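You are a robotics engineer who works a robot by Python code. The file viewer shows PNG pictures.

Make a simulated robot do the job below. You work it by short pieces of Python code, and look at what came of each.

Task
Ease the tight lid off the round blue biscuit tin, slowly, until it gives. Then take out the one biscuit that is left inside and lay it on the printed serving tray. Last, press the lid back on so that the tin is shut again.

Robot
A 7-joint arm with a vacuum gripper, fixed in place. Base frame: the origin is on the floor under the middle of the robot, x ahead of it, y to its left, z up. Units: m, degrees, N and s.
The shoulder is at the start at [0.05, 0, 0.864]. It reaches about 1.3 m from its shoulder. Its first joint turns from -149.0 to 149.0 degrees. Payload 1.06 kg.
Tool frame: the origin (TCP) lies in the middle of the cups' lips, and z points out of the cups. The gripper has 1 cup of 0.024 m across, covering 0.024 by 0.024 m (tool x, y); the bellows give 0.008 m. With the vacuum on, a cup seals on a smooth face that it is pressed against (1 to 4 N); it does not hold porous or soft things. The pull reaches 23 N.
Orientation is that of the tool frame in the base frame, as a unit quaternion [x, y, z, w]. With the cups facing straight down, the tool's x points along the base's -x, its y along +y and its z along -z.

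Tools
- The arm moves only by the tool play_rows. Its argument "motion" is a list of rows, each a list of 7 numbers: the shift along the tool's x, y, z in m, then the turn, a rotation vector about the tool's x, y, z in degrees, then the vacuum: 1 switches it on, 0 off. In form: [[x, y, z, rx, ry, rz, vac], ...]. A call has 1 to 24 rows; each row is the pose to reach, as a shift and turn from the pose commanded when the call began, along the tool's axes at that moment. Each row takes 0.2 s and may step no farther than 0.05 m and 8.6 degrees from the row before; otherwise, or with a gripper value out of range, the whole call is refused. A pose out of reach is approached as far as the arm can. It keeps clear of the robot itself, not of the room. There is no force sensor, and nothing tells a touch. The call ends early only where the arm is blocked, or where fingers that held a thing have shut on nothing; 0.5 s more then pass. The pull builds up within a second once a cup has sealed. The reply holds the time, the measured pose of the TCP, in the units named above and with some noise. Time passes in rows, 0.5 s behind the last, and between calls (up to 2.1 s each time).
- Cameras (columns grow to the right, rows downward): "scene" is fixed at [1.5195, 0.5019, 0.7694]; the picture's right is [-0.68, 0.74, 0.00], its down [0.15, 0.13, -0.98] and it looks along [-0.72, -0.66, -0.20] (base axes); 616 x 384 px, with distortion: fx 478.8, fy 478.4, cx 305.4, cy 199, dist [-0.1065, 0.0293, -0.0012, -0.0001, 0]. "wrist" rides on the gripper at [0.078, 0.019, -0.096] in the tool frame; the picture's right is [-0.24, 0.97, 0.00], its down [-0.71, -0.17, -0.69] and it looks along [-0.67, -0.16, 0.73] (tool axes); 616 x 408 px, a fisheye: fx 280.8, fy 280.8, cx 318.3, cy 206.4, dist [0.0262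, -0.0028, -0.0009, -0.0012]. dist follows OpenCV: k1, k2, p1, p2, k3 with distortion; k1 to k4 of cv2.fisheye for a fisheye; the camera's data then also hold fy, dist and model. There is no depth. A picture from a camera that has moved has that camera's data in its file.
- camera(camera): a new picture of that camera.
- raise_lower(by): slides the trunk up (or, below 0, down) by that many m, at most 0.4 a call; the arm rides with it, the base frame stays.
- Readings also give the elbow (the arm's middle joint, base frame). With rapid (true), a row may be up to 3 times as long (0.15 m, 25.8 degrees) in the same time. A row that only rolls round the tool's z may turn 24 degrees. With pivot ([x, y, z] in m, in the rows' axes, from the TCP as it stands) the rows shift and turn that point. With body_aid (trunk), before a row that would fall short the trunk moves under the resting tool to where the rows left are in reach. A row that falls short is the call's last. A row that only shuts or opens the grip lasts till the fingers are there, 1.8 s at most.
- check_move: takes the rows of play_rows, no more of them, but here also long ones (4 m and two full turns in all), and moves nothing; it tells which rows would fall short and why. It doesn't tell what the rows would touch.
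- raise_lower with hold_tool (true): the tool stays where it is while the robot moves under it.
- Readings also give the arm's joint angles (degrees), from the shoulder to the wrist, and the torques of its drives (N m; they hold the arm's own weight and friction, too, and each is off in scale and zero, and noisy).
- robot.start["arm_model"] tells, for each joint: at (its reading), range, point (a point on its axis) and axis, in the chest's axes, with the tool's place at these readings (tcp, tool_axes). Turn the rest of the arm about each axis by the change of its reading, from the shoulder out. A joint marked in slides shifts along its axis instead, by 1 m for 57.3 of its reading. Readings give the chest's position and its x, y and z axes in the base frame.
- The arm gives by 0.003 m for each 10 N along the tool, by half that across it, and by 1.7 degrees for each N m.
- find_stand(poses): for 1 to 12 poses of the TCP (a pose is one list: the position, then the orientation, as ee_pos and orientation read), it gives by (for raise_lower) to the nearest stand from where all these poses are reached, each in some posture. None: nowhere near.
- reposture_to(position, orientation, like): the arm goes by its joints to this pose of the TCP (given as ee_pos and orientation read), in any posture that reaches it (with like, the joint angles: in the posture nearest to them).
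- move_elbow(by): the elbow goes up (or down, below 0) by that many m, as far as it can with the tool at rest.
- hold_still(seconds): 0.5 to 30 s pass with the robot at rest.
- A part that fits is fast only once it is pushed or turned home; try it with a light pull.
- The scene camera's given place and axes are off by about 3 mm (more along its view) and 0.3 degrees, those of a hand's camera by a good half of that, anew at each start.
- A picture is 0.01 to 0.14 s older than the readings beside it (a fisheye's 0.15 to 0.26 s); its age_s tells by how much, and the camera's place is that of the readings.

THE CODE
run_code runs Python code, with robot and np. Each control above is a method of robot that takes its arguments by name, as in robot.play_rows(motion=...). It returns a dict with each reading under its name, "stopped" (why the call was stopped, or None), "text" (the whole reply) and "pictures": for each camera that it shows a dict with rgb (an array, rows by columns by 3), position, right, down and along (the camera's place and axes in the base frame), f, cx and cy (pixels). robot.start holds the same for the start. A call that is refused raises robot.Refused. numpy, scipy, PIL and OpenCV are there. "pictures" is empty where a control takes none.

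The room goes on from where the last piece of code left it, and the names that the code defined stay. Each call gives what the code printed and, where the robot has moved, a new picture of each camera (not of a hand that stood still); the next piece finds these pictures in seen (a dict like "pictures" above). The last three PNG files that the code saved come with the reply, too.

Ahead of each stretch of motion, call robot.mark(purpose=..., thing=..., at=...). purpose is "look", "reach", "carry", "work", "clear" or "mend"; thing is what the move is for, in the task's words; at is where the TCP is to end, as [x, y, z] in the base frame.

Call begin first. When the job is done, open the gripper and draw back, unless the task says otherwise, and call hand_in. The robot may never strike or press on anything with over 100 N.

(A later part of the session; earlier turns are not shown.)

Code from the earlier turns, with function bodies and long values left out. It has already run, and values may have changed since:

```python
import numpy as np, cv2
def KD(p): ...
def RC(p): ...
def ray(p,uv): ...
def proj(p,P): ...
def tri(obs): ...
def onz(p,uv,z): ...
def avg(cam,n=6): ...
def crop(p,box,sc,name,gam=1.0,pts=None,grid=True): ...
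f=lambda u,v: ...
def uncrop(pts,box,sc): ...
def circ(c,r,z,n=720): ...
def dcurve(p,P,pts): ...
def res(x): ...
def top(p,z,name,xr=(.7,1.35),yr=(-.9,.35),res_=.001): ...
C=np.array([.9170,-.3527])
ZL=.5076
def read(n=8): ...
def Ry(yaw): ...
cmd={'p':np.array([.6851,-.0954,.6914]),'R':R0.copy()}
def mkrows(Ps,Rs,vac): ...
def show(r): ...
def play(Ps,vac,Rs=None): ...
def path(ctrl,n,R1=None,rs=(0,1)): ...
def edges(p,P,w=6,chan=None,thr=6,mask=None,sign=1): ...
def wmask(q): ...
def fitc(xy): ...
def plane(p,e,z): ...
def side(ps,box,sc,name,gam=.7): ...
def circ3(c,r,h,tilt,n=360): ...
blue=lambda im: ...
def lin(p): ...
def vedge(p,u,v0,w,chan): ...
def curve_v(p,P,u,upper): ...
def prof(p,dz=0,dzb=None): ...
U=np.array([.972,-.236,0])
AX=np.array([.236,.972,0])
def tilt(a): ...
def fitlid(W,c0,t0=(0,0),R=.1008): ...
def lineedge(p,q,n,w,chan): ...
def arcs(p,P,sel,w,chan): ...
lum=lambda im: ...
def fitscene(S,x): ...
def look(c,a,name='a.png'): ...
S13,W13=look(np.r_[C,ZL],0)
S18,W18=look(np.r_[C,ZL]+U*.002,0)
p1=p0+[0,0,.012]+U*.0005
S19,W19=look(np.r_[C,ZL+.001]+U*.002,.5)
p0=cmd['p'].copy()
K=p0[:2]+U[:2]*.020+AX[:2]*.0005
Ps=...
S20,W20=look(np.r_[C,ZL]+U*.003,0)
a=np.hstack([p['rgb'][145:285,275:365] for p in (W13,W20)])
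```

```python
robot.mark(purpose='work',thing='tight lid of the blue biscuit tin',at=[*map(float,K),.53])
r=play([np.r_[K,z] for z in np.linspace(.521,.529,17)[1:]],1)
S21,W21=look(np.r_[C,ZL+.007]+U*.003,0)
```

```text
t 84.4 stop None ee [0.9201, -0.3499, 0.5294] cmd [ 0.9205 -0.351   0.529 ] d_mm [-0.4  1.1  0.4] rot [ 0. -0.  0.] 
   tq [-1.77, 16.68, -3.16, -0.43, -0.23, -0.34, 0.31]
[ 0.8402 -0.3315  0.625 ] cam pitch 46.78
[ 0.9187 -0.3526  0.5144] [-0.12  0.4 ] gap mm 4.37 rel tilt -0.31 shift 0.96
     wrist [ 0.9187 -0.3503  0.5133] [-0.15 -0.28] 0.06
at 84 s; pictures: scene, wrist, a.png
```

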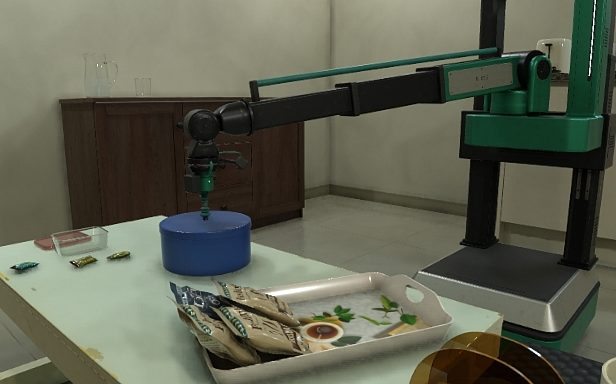

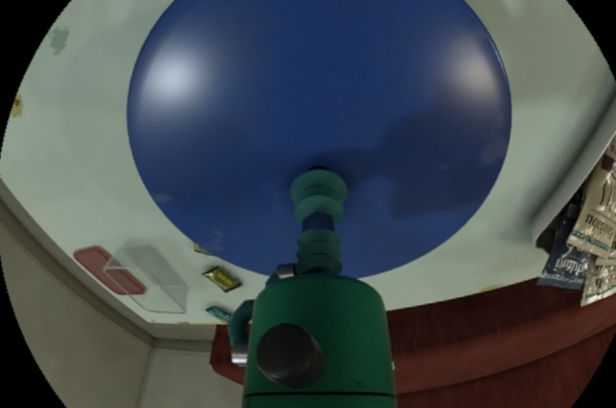

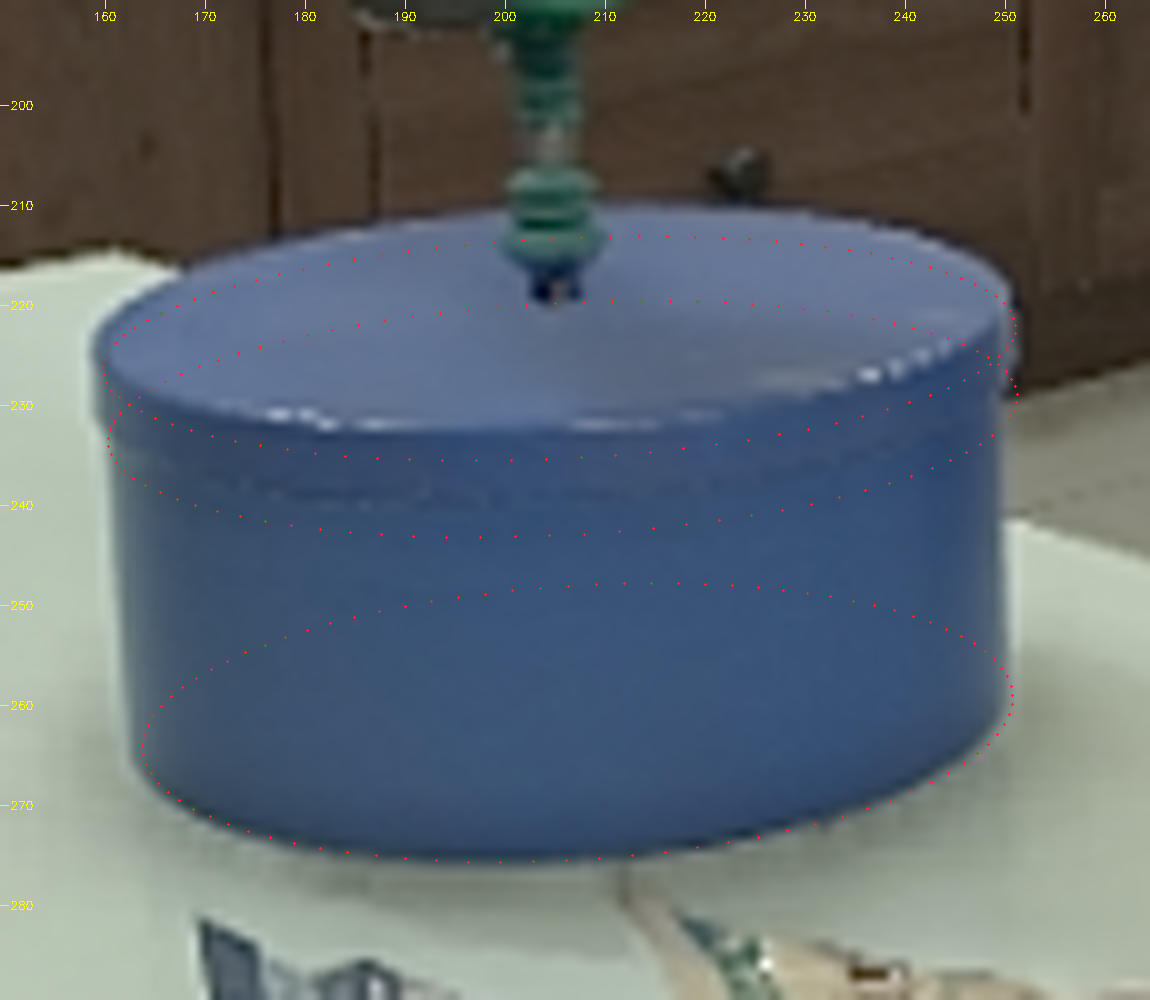

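```python
robot.mark(purpose='work',thing='tight lid of the blue biscuit tin',at=[*map(float,K),.555])
r=play([np.r_[K,z] for z in (.530,.5315,.533,.535,.537,.539,.5415,.544,.547,.550,.553,.555)],1)
S22,W22=look(np.r_[C,ZL+.033]+U*.002,0)
```

```text
t 87.2 stop None ee [0.92, -0.3512, 0.5554] cmd [ 0.9205 -0.351   0.555 ] d_mm [-0.5 -0.2  0.4] rot [ 0. -0.  0.] 
   tq [-1.52, 17.01, -2.63, -0.78, -0.2, -0.34, 0.32]
[ 0.8411 -0.3331  0.6509] cam pitch 46.9
[ 0.9191 -0.3533  0.5401] [-0.04  0.33] gap mm 1.52 rel tilt 0.27 shift 1.24
     wrist [ 0.9195 -0.352   0.5386] [-0.06 -0.09] 0.04
at 87 s; pictures: scene, wrist, a.png
```

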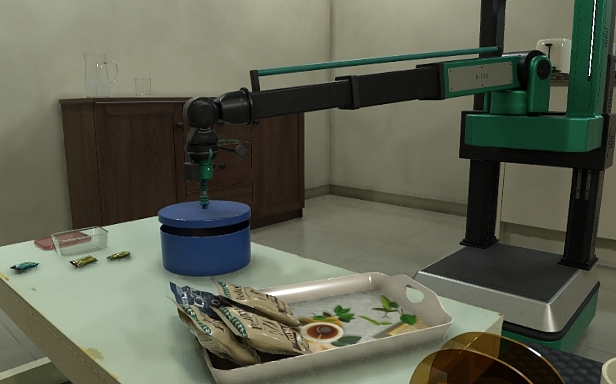

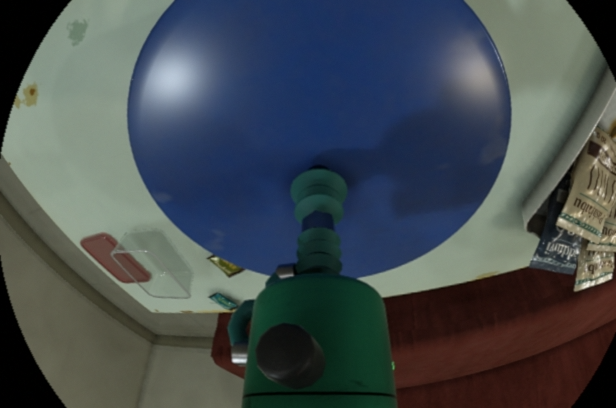

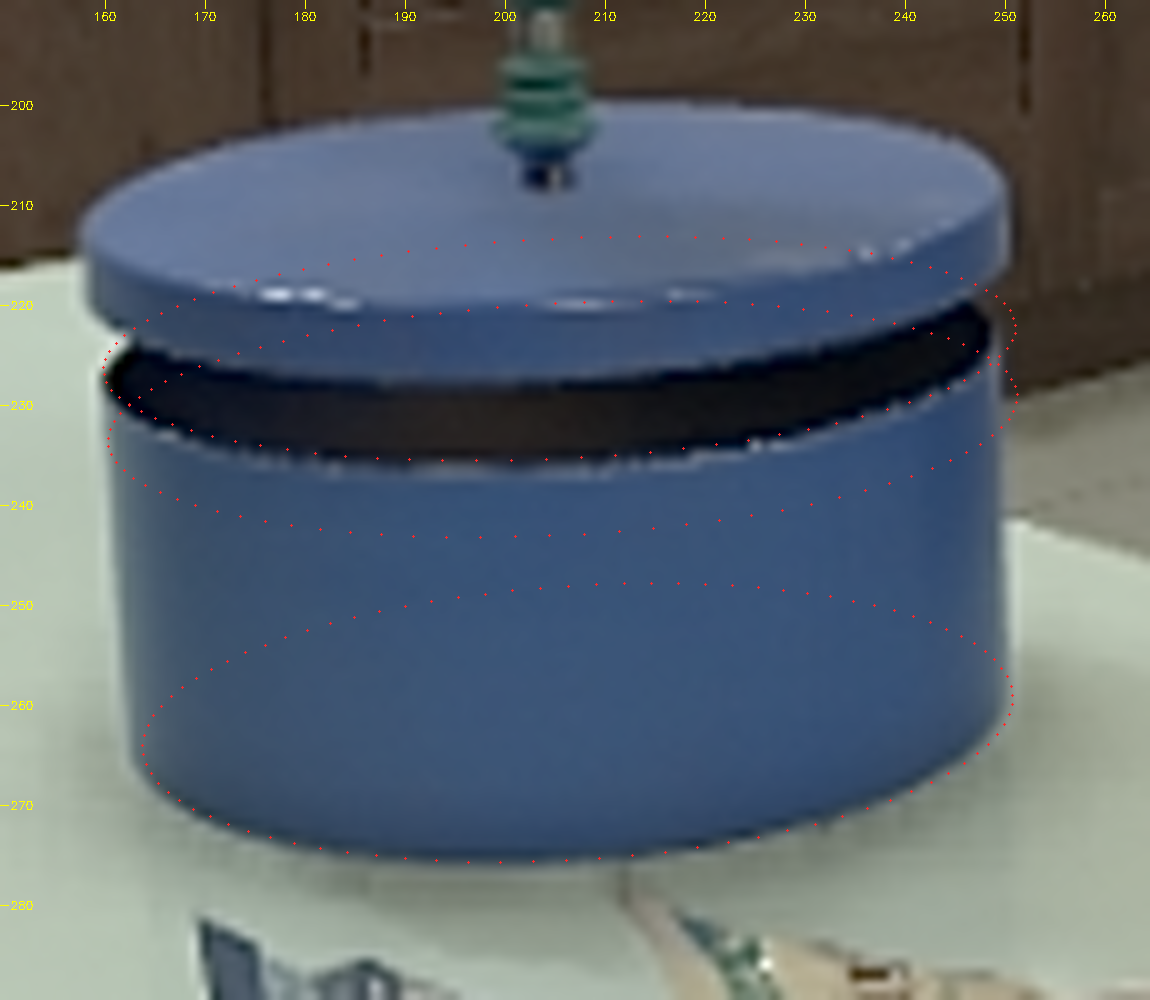

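```python
PK=np.array([.872,-.582])
P,Rs=path([[*(K+(PK-K)*.25),.572],[*(K+(PK-K)*.8),.572],[*PK,.555],[*PK,.50],[*PK,.4535]],21)
P=np.r_[P,[[*PK,.4515],[*PK,.4505]]]
print(np.c_[np.hypot(*(P[:,:2]-K).T)-.197,P[:,2]-.538].round(3))
robot.mark(purpose='carry',thing='lid of the blue biscuit tin',at=[*map(float,PK),.4505])
r=play(P,1)
S23=avg('scene',2);W23=avg('wrist',3)
x,e=fitlid(W23,np.r_[PK,.436]);print(x[:3].round(4),np.degrees(x[3:]).round(2),W23['position'])
a=np.hstack([p['rgb'][145:285,275:365] for p in (W13,W22,W23)]);crop({'rgb':a},(0,0,270,140),4,'c.png',.6)
```

```text
len 0.335 max step 0.0213
[[-0.195  0.017]
 [-0.19   0.019]
 [-0.179  0.022]
 [-0.165  0.025]
 [-0.146  0.028]
 [-0.126  0.031]
 [-0.105  0.033]
 [-0.084  0.034]
 [-0.062  0.034]
 [-0.041  0.033]
 [-0.02   0.032]
 [ 0.001  0.029]
 [ 0.021  0.023]
 [ 0.036  0.008]
 [ 0.039 -0.013]
 [ 0.039 -0.034]
 [ 0.039 -0.052]
 [ 0.039 -0.067]
 [ 0.039 -0.077]
 [ 0.039 -0.083]
 [ 0.039 -0.085]
 [ 0.039 -0.087]
 [ 0.039 -0.088]]
t 92.3 stop None ee [0.872, -0.5814, 0.4527] cmd [ 0.872  -0.582   0.4505] d_mm [0.  0.6 2.2] rot [-0.11 -0.    0.  ] 
   tq [-2.84, 14.63, -4.11, -0.35, -0.12, -0.21, 0.37]
[ 0.8715 -0.5828  0.4343] [-0.35 -0.22] [ 0.7932 -0.5639  0.5469]
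at 92 s; pictures: scene, wrist, c.png
```

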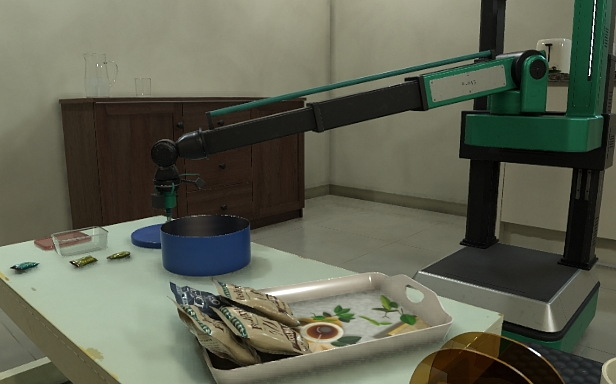

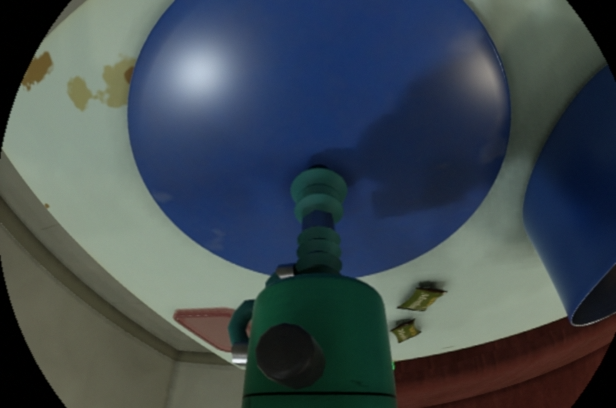

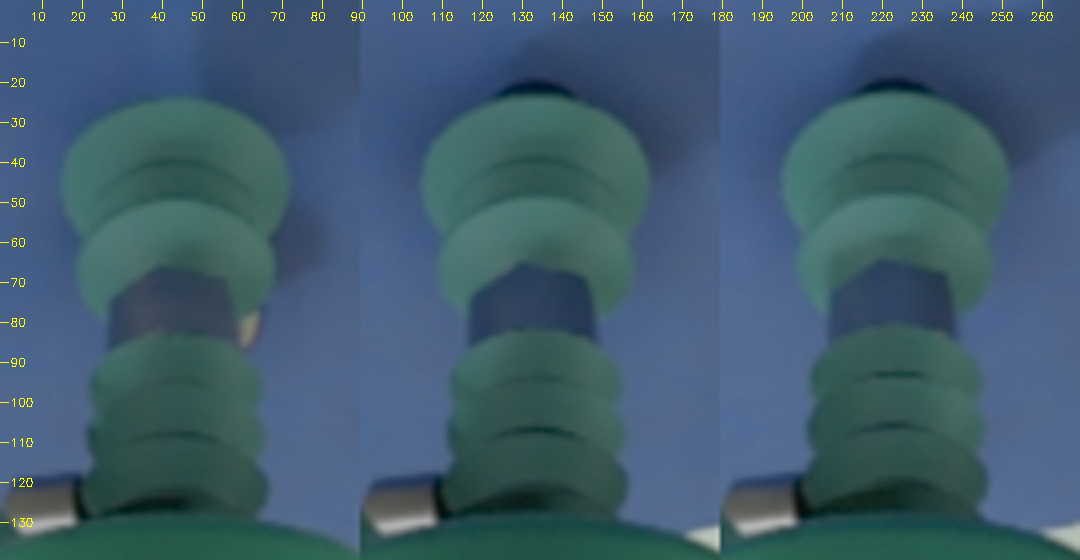

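```python
robot.mark(purpose='clear',thing='lid of the blue biscuit tin',at=[*map(float,PK),.452])
r=play([[*PK,.4505],[*PK,.451],[*PK,.452]],0)
W24=avg('wrist',3);x,e=fitlid(W24,np.r_[PK,.436]);print(x[:3].round(4),np.degrees(x[3:]).round(2),W24['position'])
if r['joint torques'][1]>24:
    V=[.900,-.347,.56]
    P,Rs=path([[*PK,.53],[.885,-.50,.575],V],12)
    print(P.round(3))
    robot.mark(purpose='reach',thing='biscuit',at=V)
    r=play(np.r_[P,[V]],0)
    S25=avg('scene',4);W25=avg('wrist',4)
    crop(W25,(150,0,490,290),4,'a.png',.6)
```

```text
t 93.6 stop None ee [0.8721, -0.5802, 0.4517] cmd [ 0.872 -0.582  0.452] d_mm [ 0.1  1.8 -0.3] rot [-0.11 -0.    0.  ] 
   tq [-1.88, 29.39, -7.45, -3.88, -0.24, -0.36, 0.37]
[ 0.8707 -0.5811  0.4355] [-0.25 -0.1 ] [ 0.7925 -0.5622  0.5478]
len 0.311 max step 0.0346
[[ 0.872 -0.582  0.457]
 [ 0.872 -0.581  0.475]
 [ 0.873 -0.576  0.504]
 [ 0.875 -0.561  0.535]
 [ 0.88  -0.534  0.556]
 [ 0.884 -0.501  0.563]
 [ 0.888 -0.467  0.566]
 [ 0.891 -0.432  0.566]
 [ 0.895 -0.398  0.564]
 [ 0.898 -0.369  0.562]
 [ 0.9   -0.352  0.56 ]
 [ 0.9   -0.347  0.56 ]]
t 96.5 stop None ee [0.9007, -0.3441, 0.5605] cmd [ 0.9   -0.347  0.56 ] d_mm [0.7 2.9 0.5] rot [-0.11 -0.    0.  ] 
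   tq [-2.19, 26.22, -3.42, -1.26, -0.1, -0.29, 0.25]
at 97 s; pictures: scene, wrist, a.png
```

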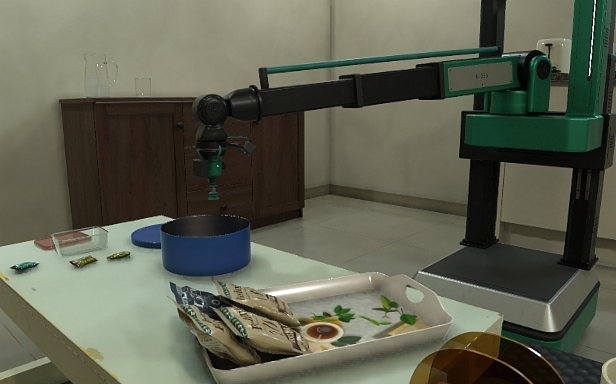

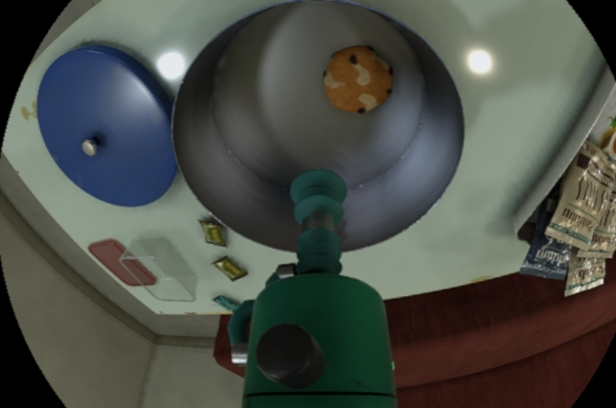

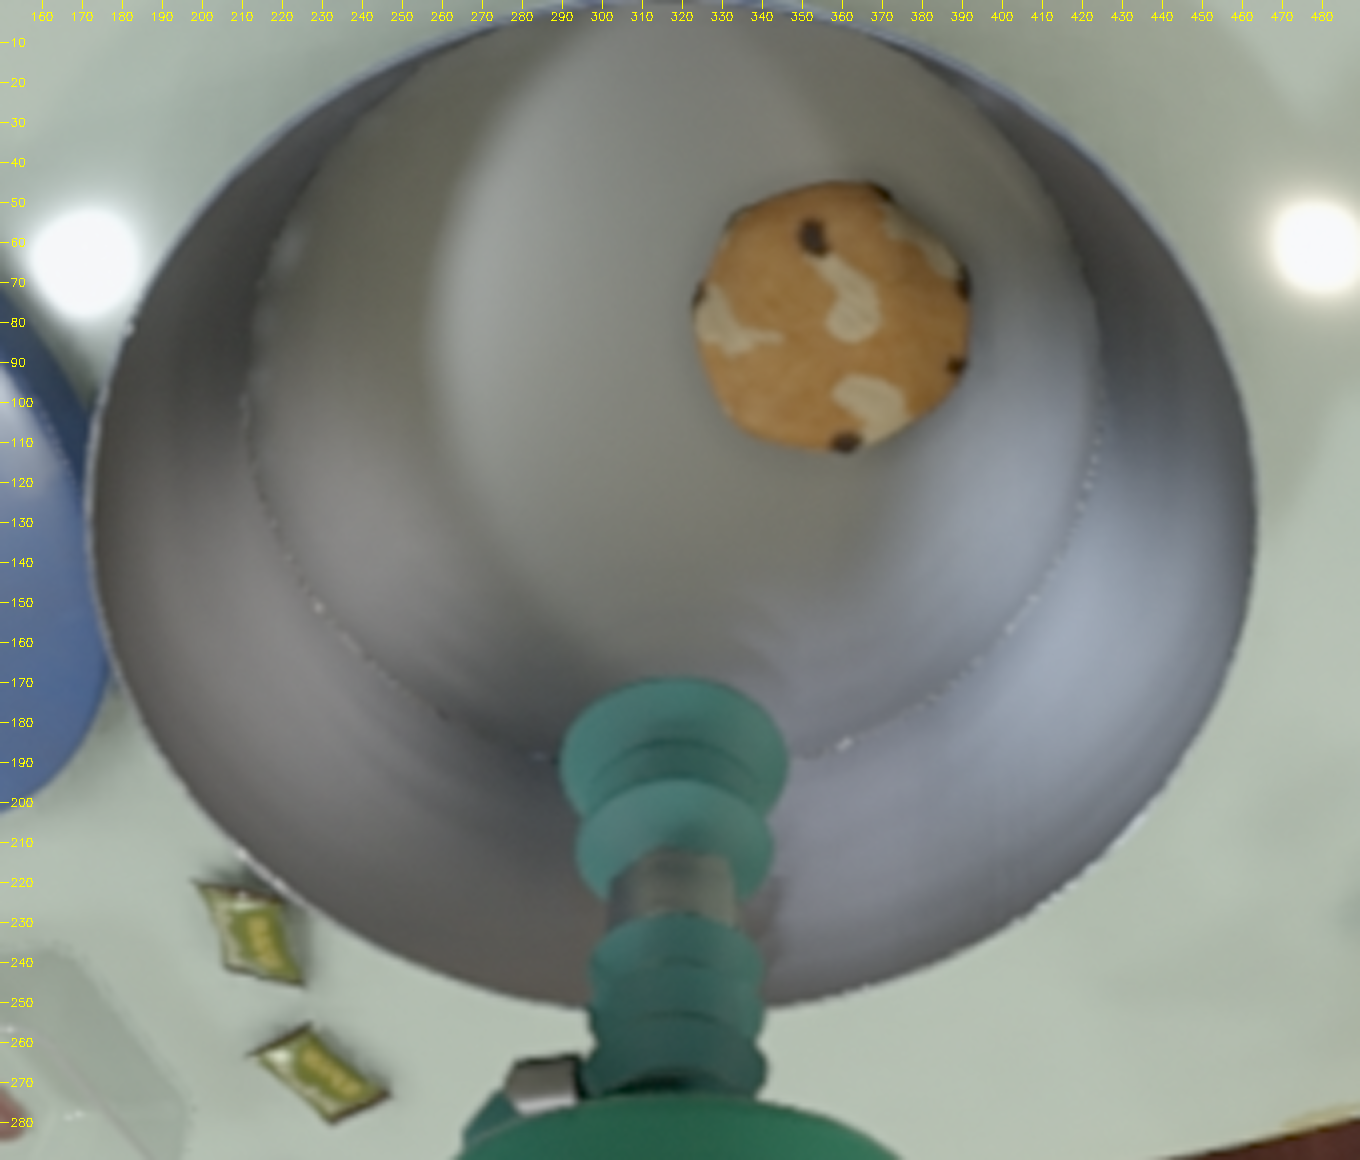

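```python
def biscuit(W,z):
    im=W['rgb'];m=((im[...,0]-im[...,2])>.33*im[...,0])&(im[...,0]>im[...,1]*1.08)&(im[...,0]>45)
    m=cv2.morphologyEx(m.astype(np.uint8),cv2.MORPH_OPEN,np.ones((3,3),np.uint8));m[:,:200]=0;m[:,440:]=0;m[262:]=0
    cs,_=cv2.findContours(m,cv2.RETR_EXTERNAL,cv2.CHAIN_APPROX_NONE);c=max(cs,key=cv2.contourArea)
    h=cv2.convexHull(plane(W,c[:,0].astype(float),z).astype(np.float32)*1000);M=cv2.moments(h)
    return np.array([M['m10'],M['m01']])/M['m00']/1000,np.sqrt(M['m00']/np.pi)/1000
for z in(.428,.432,.436):print(z,biscuit(W25,z))
e=edges(W25,circ([.9195,-.351],.0975,.507,180),mask=wmask);print('rim',fitc(plane(W25,e,.506)))
fl=uncrop([(245,405),(258,480),(320,607),(390,680),(445,715),(540,757),(845,744),(930,700),(1010,630),(1075,535),(1100,425)],(150,0),4)
for z in(.421,.424,.43):print('floor',z,fitc(plane(W25,fl,z)))
B,rb=biscuit(W25,.432)
P,Rs=path([[*B,.53],[*B,.468]],7)
robot.mark(purpose='reach',thing='biscuit',at=[*map(float,B),.43])
r=play(np.r_[P,P[-1:]],0)
W26=avg('wrist',4);S26=avg('scene',2)
crop(W26,(230,60,410,240),6,'a.png',.6);crop(W25,(310,30,410,130),10,'b.png',.6)
for z in(.428,.432,.436):print(z,biscuit(W26,z))
```

```text
0.428 (array([ 0.89813976, -0.31165713]), np.float64(0.029143941536065008))
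0.432 (array([ 0.8967741 , -0.31190031]), np.float64(0.028631975509681076))
0.436 (array([ 0.89540846, -0.31214349]), np.float64(0.028119997726715147))
rim (array([ 0.91816547, -0.34964923,  0.09661172]), np.float64(0.0002532611236308602))
floor 0.421 (array([ 0.92025341, -0.35017659,  0.09824528]), np.float64(0.00011269001830614689))
floor 0.424 (array([ 0.91897634, -0.34986035,  0.09699017]), np.float64(0.00011105710938258406))
floor 0.43 (array([ 0.91642221, -0.34922789,  0.09447993]), np.float64(0.0001077941840255392))
len 0.102 max step 0.0194
t 98.3 stop None ee [0.8965, -0.3112, 0.4687] cmd [ 0.8968 -0.3119  0.468 ] d_mm [-0.3  0.7  0.7] rot [-0.11 -0.    0.  ] 
   tq [-1.78, 25.7, -7.9, -3.76, -0.19, -0.22, 0.33]
0.428 (array([ 0.89637371, -0.31375455]), np.float64(0.026988925788353452))
0.432 (array([ 0.89404116, -0.31313641]), np.float64(0.02619279923491972))
0.436 (array([ 0.8917086 , -0.31251829]), np.float64(0.025396672487502363))
at 98 s; pictures: scene, wrist, a.png, b.png
```

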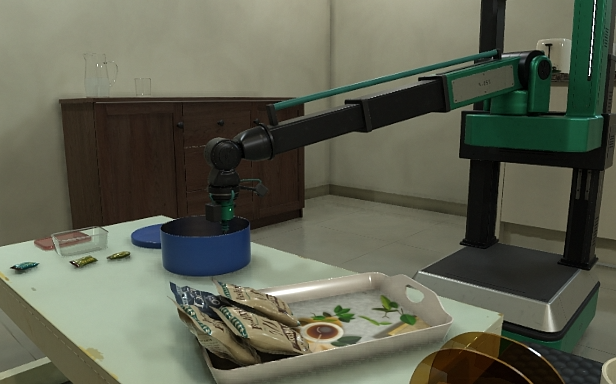

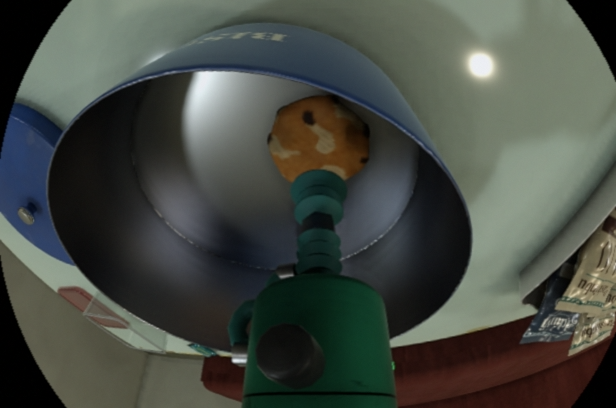

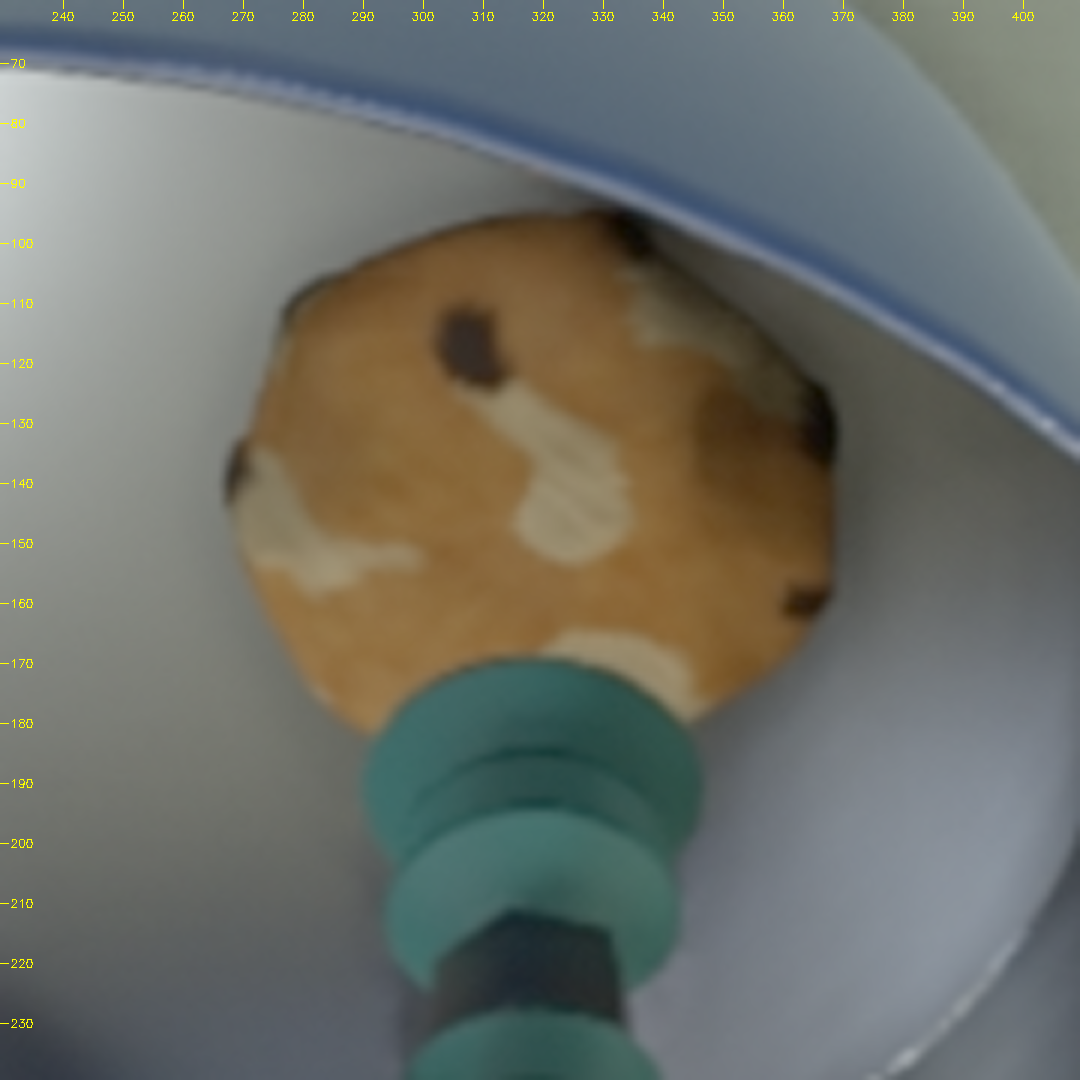

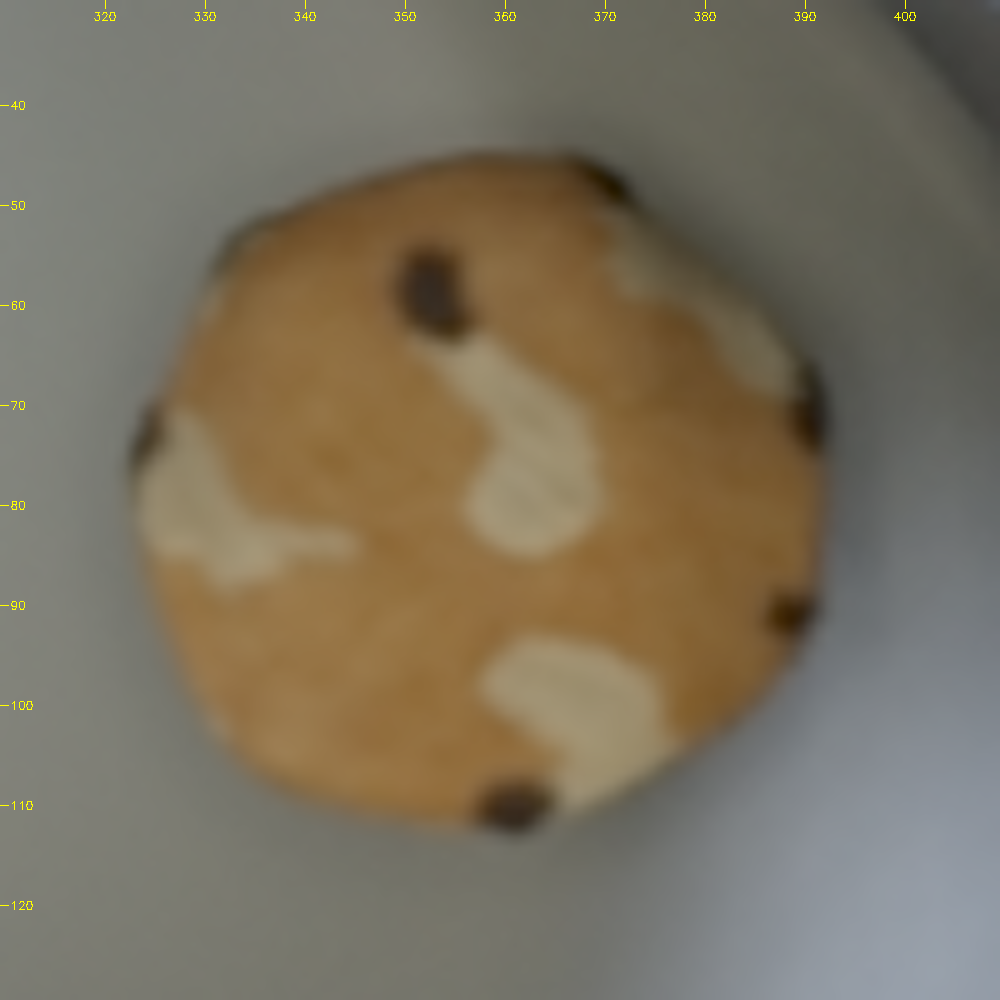

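```python
a=uncrop([(470,348),(422,557),(570,565),(803,602),(318,596),(514,522),(600,632),(237,470)],(230,60),6)
b=uncrop([(433,293),(358,545),(527,556),(789,614),(228,595),(466,508),(553,637),(148,435)],(310,30),10)
for u,v in zip(a,b):print(tri([(W26,u),(W25,v)]))
print(W26['position'],np.hypot(*(W26['position'][:2]-[.919,-.35])))
```

```text
(array([ 0.87712124, -0.31237741,  0.43108438]), [array([1.13, 0.83]), array([-0.73, -0.51])])
(array([ 0.89744351, -0.32233861,  0.42984231]), [array([1.1 , 0.71]), array([-0.75, -0.46])])
(array([ 0.90092918, -0.30893614,  0.43074364]), [array([1.15, 0.63]), array([-0.79, -0.39])])
(array([ 0.91041887, -0.28798449,  0.42994113]), [array([1.44, 0.54]), array([-1.  , -0.32])])
(array([ 0.89998722, -0.33364744,  0.42855966]), [array([0.93, 0.64]), array([-0.63, -0.41])])
(array([ 0.89625674, -0.31310086,  0.42907787]), [array([1.28, 0.77]), array([-0.87, -0.49])])
(array([ 0.9084093 , -0.30787179,  0.43137632]), [array([0.83, 0.41]), array([-0.58, -0.24])])
(array([ 0.88494628, -0.33687302,  0.42815069]), [array([0.8 , 0.65]), array([-0.53, -0.41])])
[ 0.8173 -0.2928  0.5636] 0.11668217515970467
at 98 s; pictures: none, as the robot has not moved
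```

```python
B2=np.array([.8968,-.3130])
r=play([np.r_[B2,z] for z in (.463,.454,.445,.438,.4335,.431,.4295,.4295,.4295)],[0]*7+[1,1])
W27=avg('wrist',4)
a=np.hstack([p['rgb'][125:285,250:390] for p in (W26,W27)]);crop({'rgb':a},(0,0,280,160),5,'c.png',.6)
```

```text
t 100.6 stop None ee [0.8968, -0.3127, 0.4307] cmd [ 0.8968 -0.313   0.4295] d_mm [0.  0.3 1.2] rot [-0.11 -0.    0.  ] 
   tq [-2.47, 4.99, -3.42, 0.39, -0.12, -0.38, 0.29]
at 101 s; pictures: scene, wrist, c.png
```

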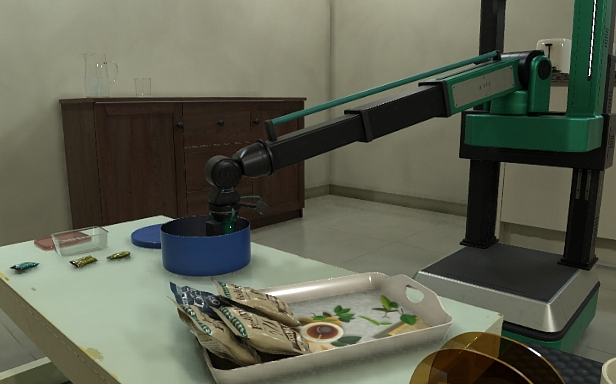

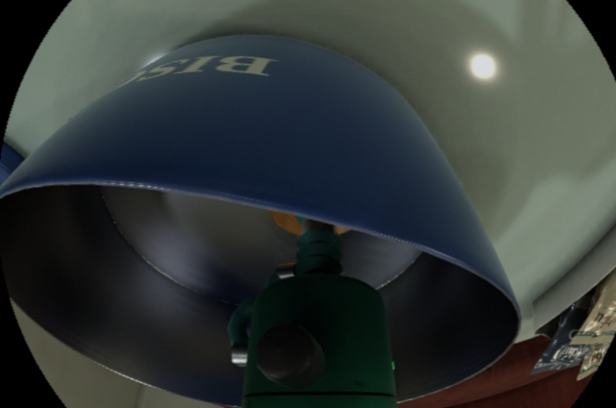

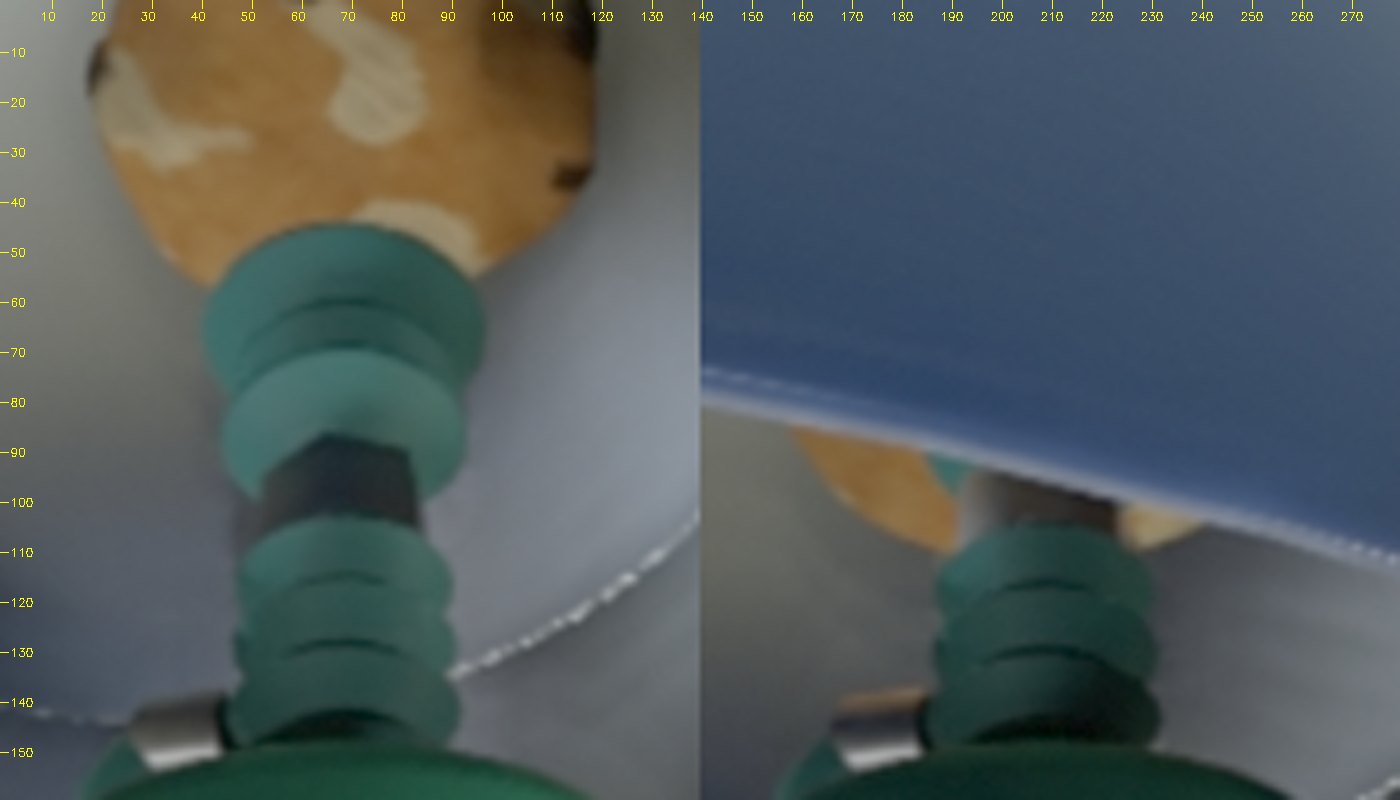

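```python
T=np.array([.932,.078])
P,Rs=path([[*B2,.50],[*B2,.562],[*((B2+T)/2),.565],[*T,.55],[*T,.49],[*T,.441]],22)
print(P.round(3))
robot.mark(purpose='carry',thing='biscuit',at=[*map(float,T),.433])
r=play(P,1)
W28=avg('wrist',3);S28=avg('scene',4)
crop(S28,(290,270,400,350),10,'a.png',.8,proj(S28,circ(T,.029,.4248,40)))
```

```text
len 0.6 max step 0.0363
[[ 0.897 -0.313  0.432]
 [ 0.897 -0.313  0.442]
 [ 0.897 -0.313  0.459]
 [ 0.897 -0.313  0.484]
 [ 0.897 -0.313  0.514]
 [ 0.898 -0.305  0.546]
 [ 0.901 -0.272  0.559]
 [ 0.904 -0.236  0.563]
 [ 0.907 -0.199  0.564]
 [ 0.91  -0.163  0.564]
 [ 0.914 -0.127  0.563]
 [ 0.917 -0.091  0.562]
 [ 0.92  -0.055  0.56 ]
 [ 0.923 -0.019  0.557]
 [ 0.927  0.017  0.553]
 [ 0.93   0.052  0.545]
 [ 0.932  0.078  0.524]
 [ 0.932  0.078  0.494]
 [ 0.932  0.078  0.469]
 [ 0.932  0.078  0.452]
 [ 0.932  0.078  0.443]
 [ 0.932  0.078  0.441]]
t 105.5 stop None ee [0.9309, 0.0798, 0.4396] cmd [0.932 0.078 0.441] d_mm [-1.1  1.8 -1.4] rot [-0.11 -0.    0.  ] 
   tq [-1.73, 5.06, -3.39, 0.64, -0.07, -0.23, 0.37]
at 105 s; pictures: scene, wrist, a.png
```

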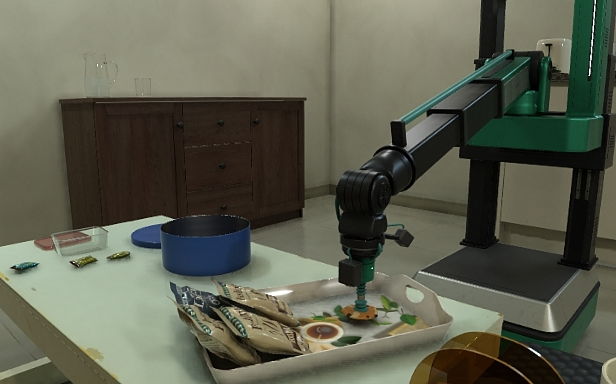

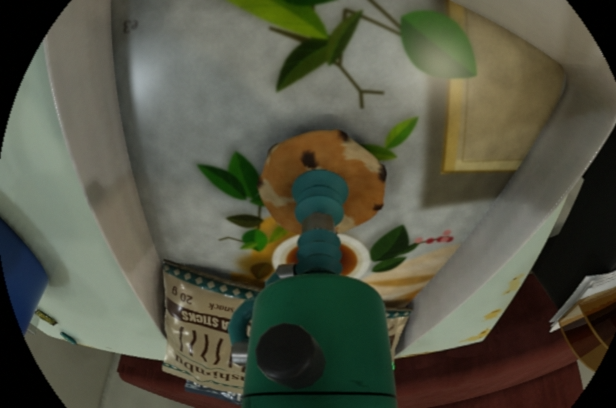

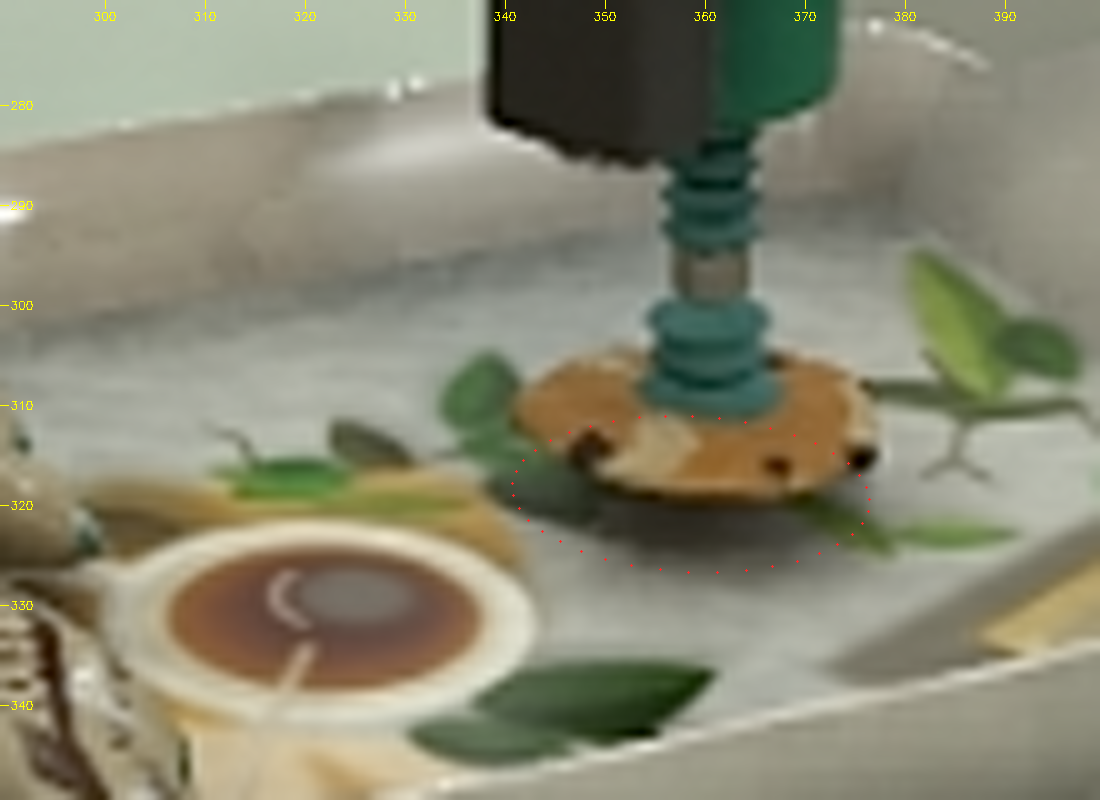

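```python
r=play([np.r_[T,z] for z in (.4385,.436,.434,.4325)],1)
S29=avg('scene',4);W29=avg('wrist',2);print(W28['position'],W29['position'])
crop(S29,(290,270,400,350),10,'a.png',.8,proj(S29,circ(T,.029,.4248,40)))
```

```text
t 106.7 stop None ee [0.9317, 0.0785, 0.4317] cmd [0.932  0.078  0.4325] d_mm [-0.3  0.5 -0.8] rot [-0.11 -0.    0.  ] 
   tq [-2.56, 5.04, -2.97, 1.17, -0.06, -0.27, 0.33]
[0.8515 0.0986 0.5365] [0.8527 0.0962 0.5281]
at 107 s; pictures: scene, wrist, a.png
```

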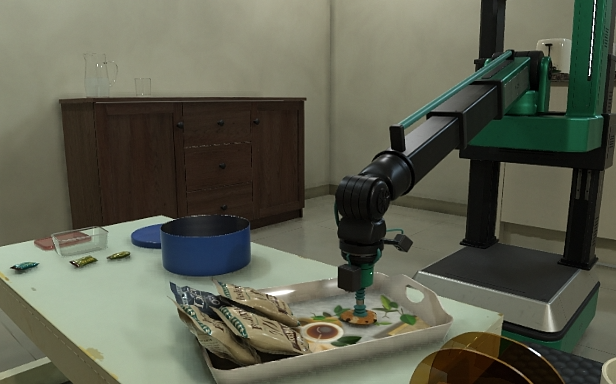

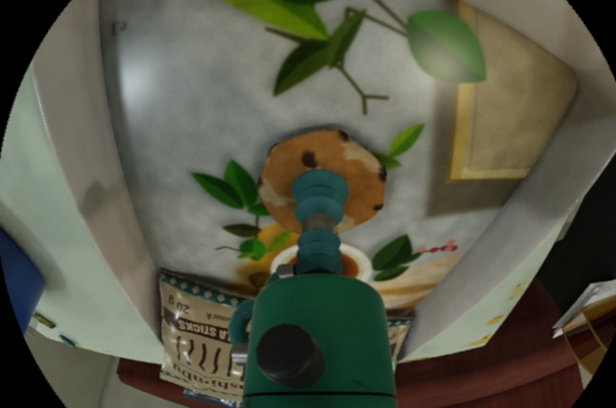

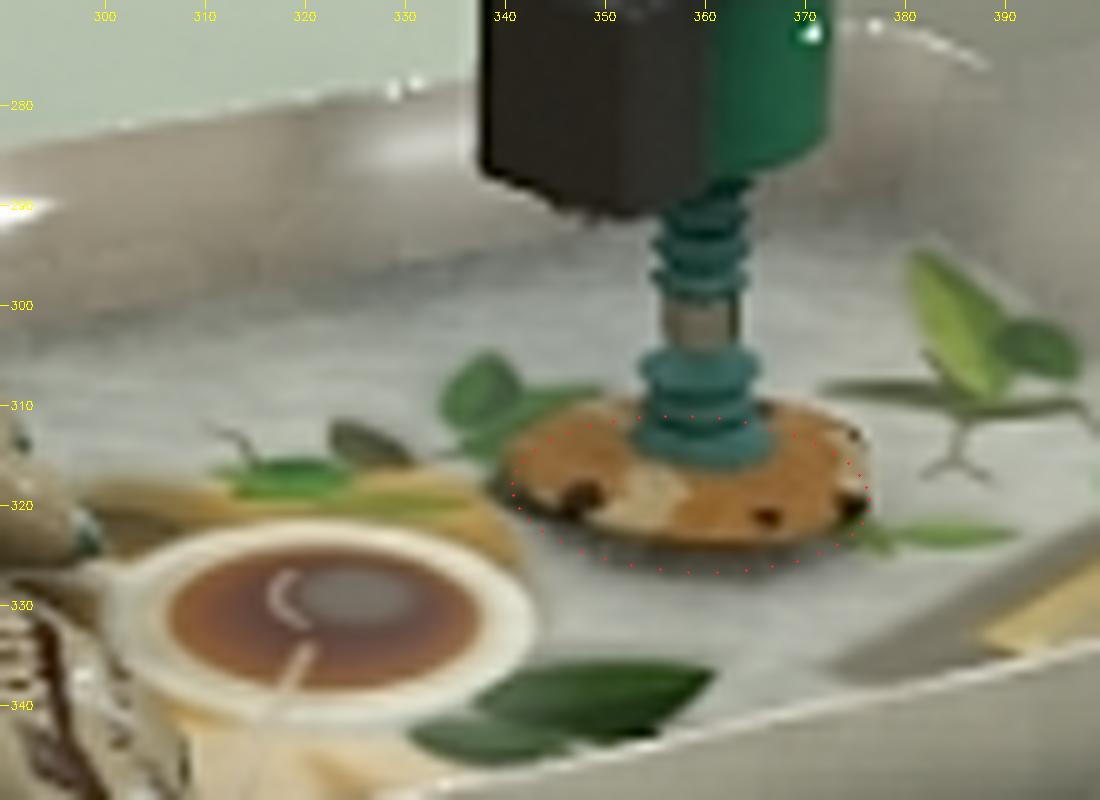

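```python
robot.mark(purpose='clear',thing='biscuit',at=[*map(float,T),.433])
r=play([np.r_[T,z] for z in (.4313,.4313,.4313,.4313,.433)],[1,1,0,0,0])
if r['joint torques'][1]>20:
    P,Rs=path([[*T,.53],[.922,-.03,.555],[.88,-.49,.555],[*PK,.525],[*PK,.472]],24)
    print(P.round(3))
    robot.mark(purpose='reach',thing='lid of the blue biscuit tin',at=[*map(float,PK),.4505])
    r=play(P,0)
    W30=avg('wrist',3);S30=avg('scene',4)
    x,e=fitlid(W30,np.r_[PK,.436]);print(x[:3].round(4),np.degrees(x[3:]).round(2),W30['position'])
    crop(S30,(290,270,400,350),10,'a.png',.8)
    crop(S30,(120,185,265,285),10,'b.png',.7)
```

```text
t 108.5 stop None ee [0.9327, 0.0793, 0.4318] cmd [0.932 0.078 0.433] d_mm [ 0.7  1.3 -1.2] rot [-0.11 -0.    0.  ] 
   tq [-1.83, 25.16, -9.01, -4.51, -0.16, -0.3, 0.32]
len 0.785 max step 0.0436
[[ 0.932  0.078  0.436]
 [ 0.932  0.078  0.446]
 [ 0.932  0.076  0.465]
 [ 0.931  0.071  0.491]
 [ 0.93   0.056  0.522]
 [ 0.927  0.023  0.543]
 [ 0.923 -0.019  0.548]
 [ 0.919 -0.062  0.551]
 [ 0.915 -0.106  0.553]
 [ 0.911 -0.149  0.554]
 [ 0.907 -0.192  0.555]
 [ 0.903 -0.236  0.555]
 [ 0.899 -0.279  0.555]
 [ 0.895 -0.323  0.555]
 [ 0.891 -0.366  0.554]
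 [ 0.887 -0.409  0.553]
 [ 0.883 -0.453  0.551]
 [ 0.88  -0.495  0.547]
 [ 0.876 -0.534  0.541]
 [ 0.874 -0.563  0.524]
 [ 0.872 -0.577  0.502]
 [ 0.872 -0.581  0.484]
 [ 0.872 -0.582  0.474]
 [ 0.872 -0.582  0.472]]
t 113.6 stop None ee [0.8719, -0.5822, 0.4726] cmd [ 0.872 -0.582  0.472] d_mm [-0.1 -0.2  0.6] rot [-0.11 -0.    0.  ] 
   tq [-1.97, 29.02, -6.27, -3.61, -0.2, -0.25, 0.31]
[ 0.8709 -0.5818  0.4326] [-0.34 -0.24] [ 0.7929 -0.563   0.5688]
at 114 s; pictures: scene, wrist, a.png, b.png
```

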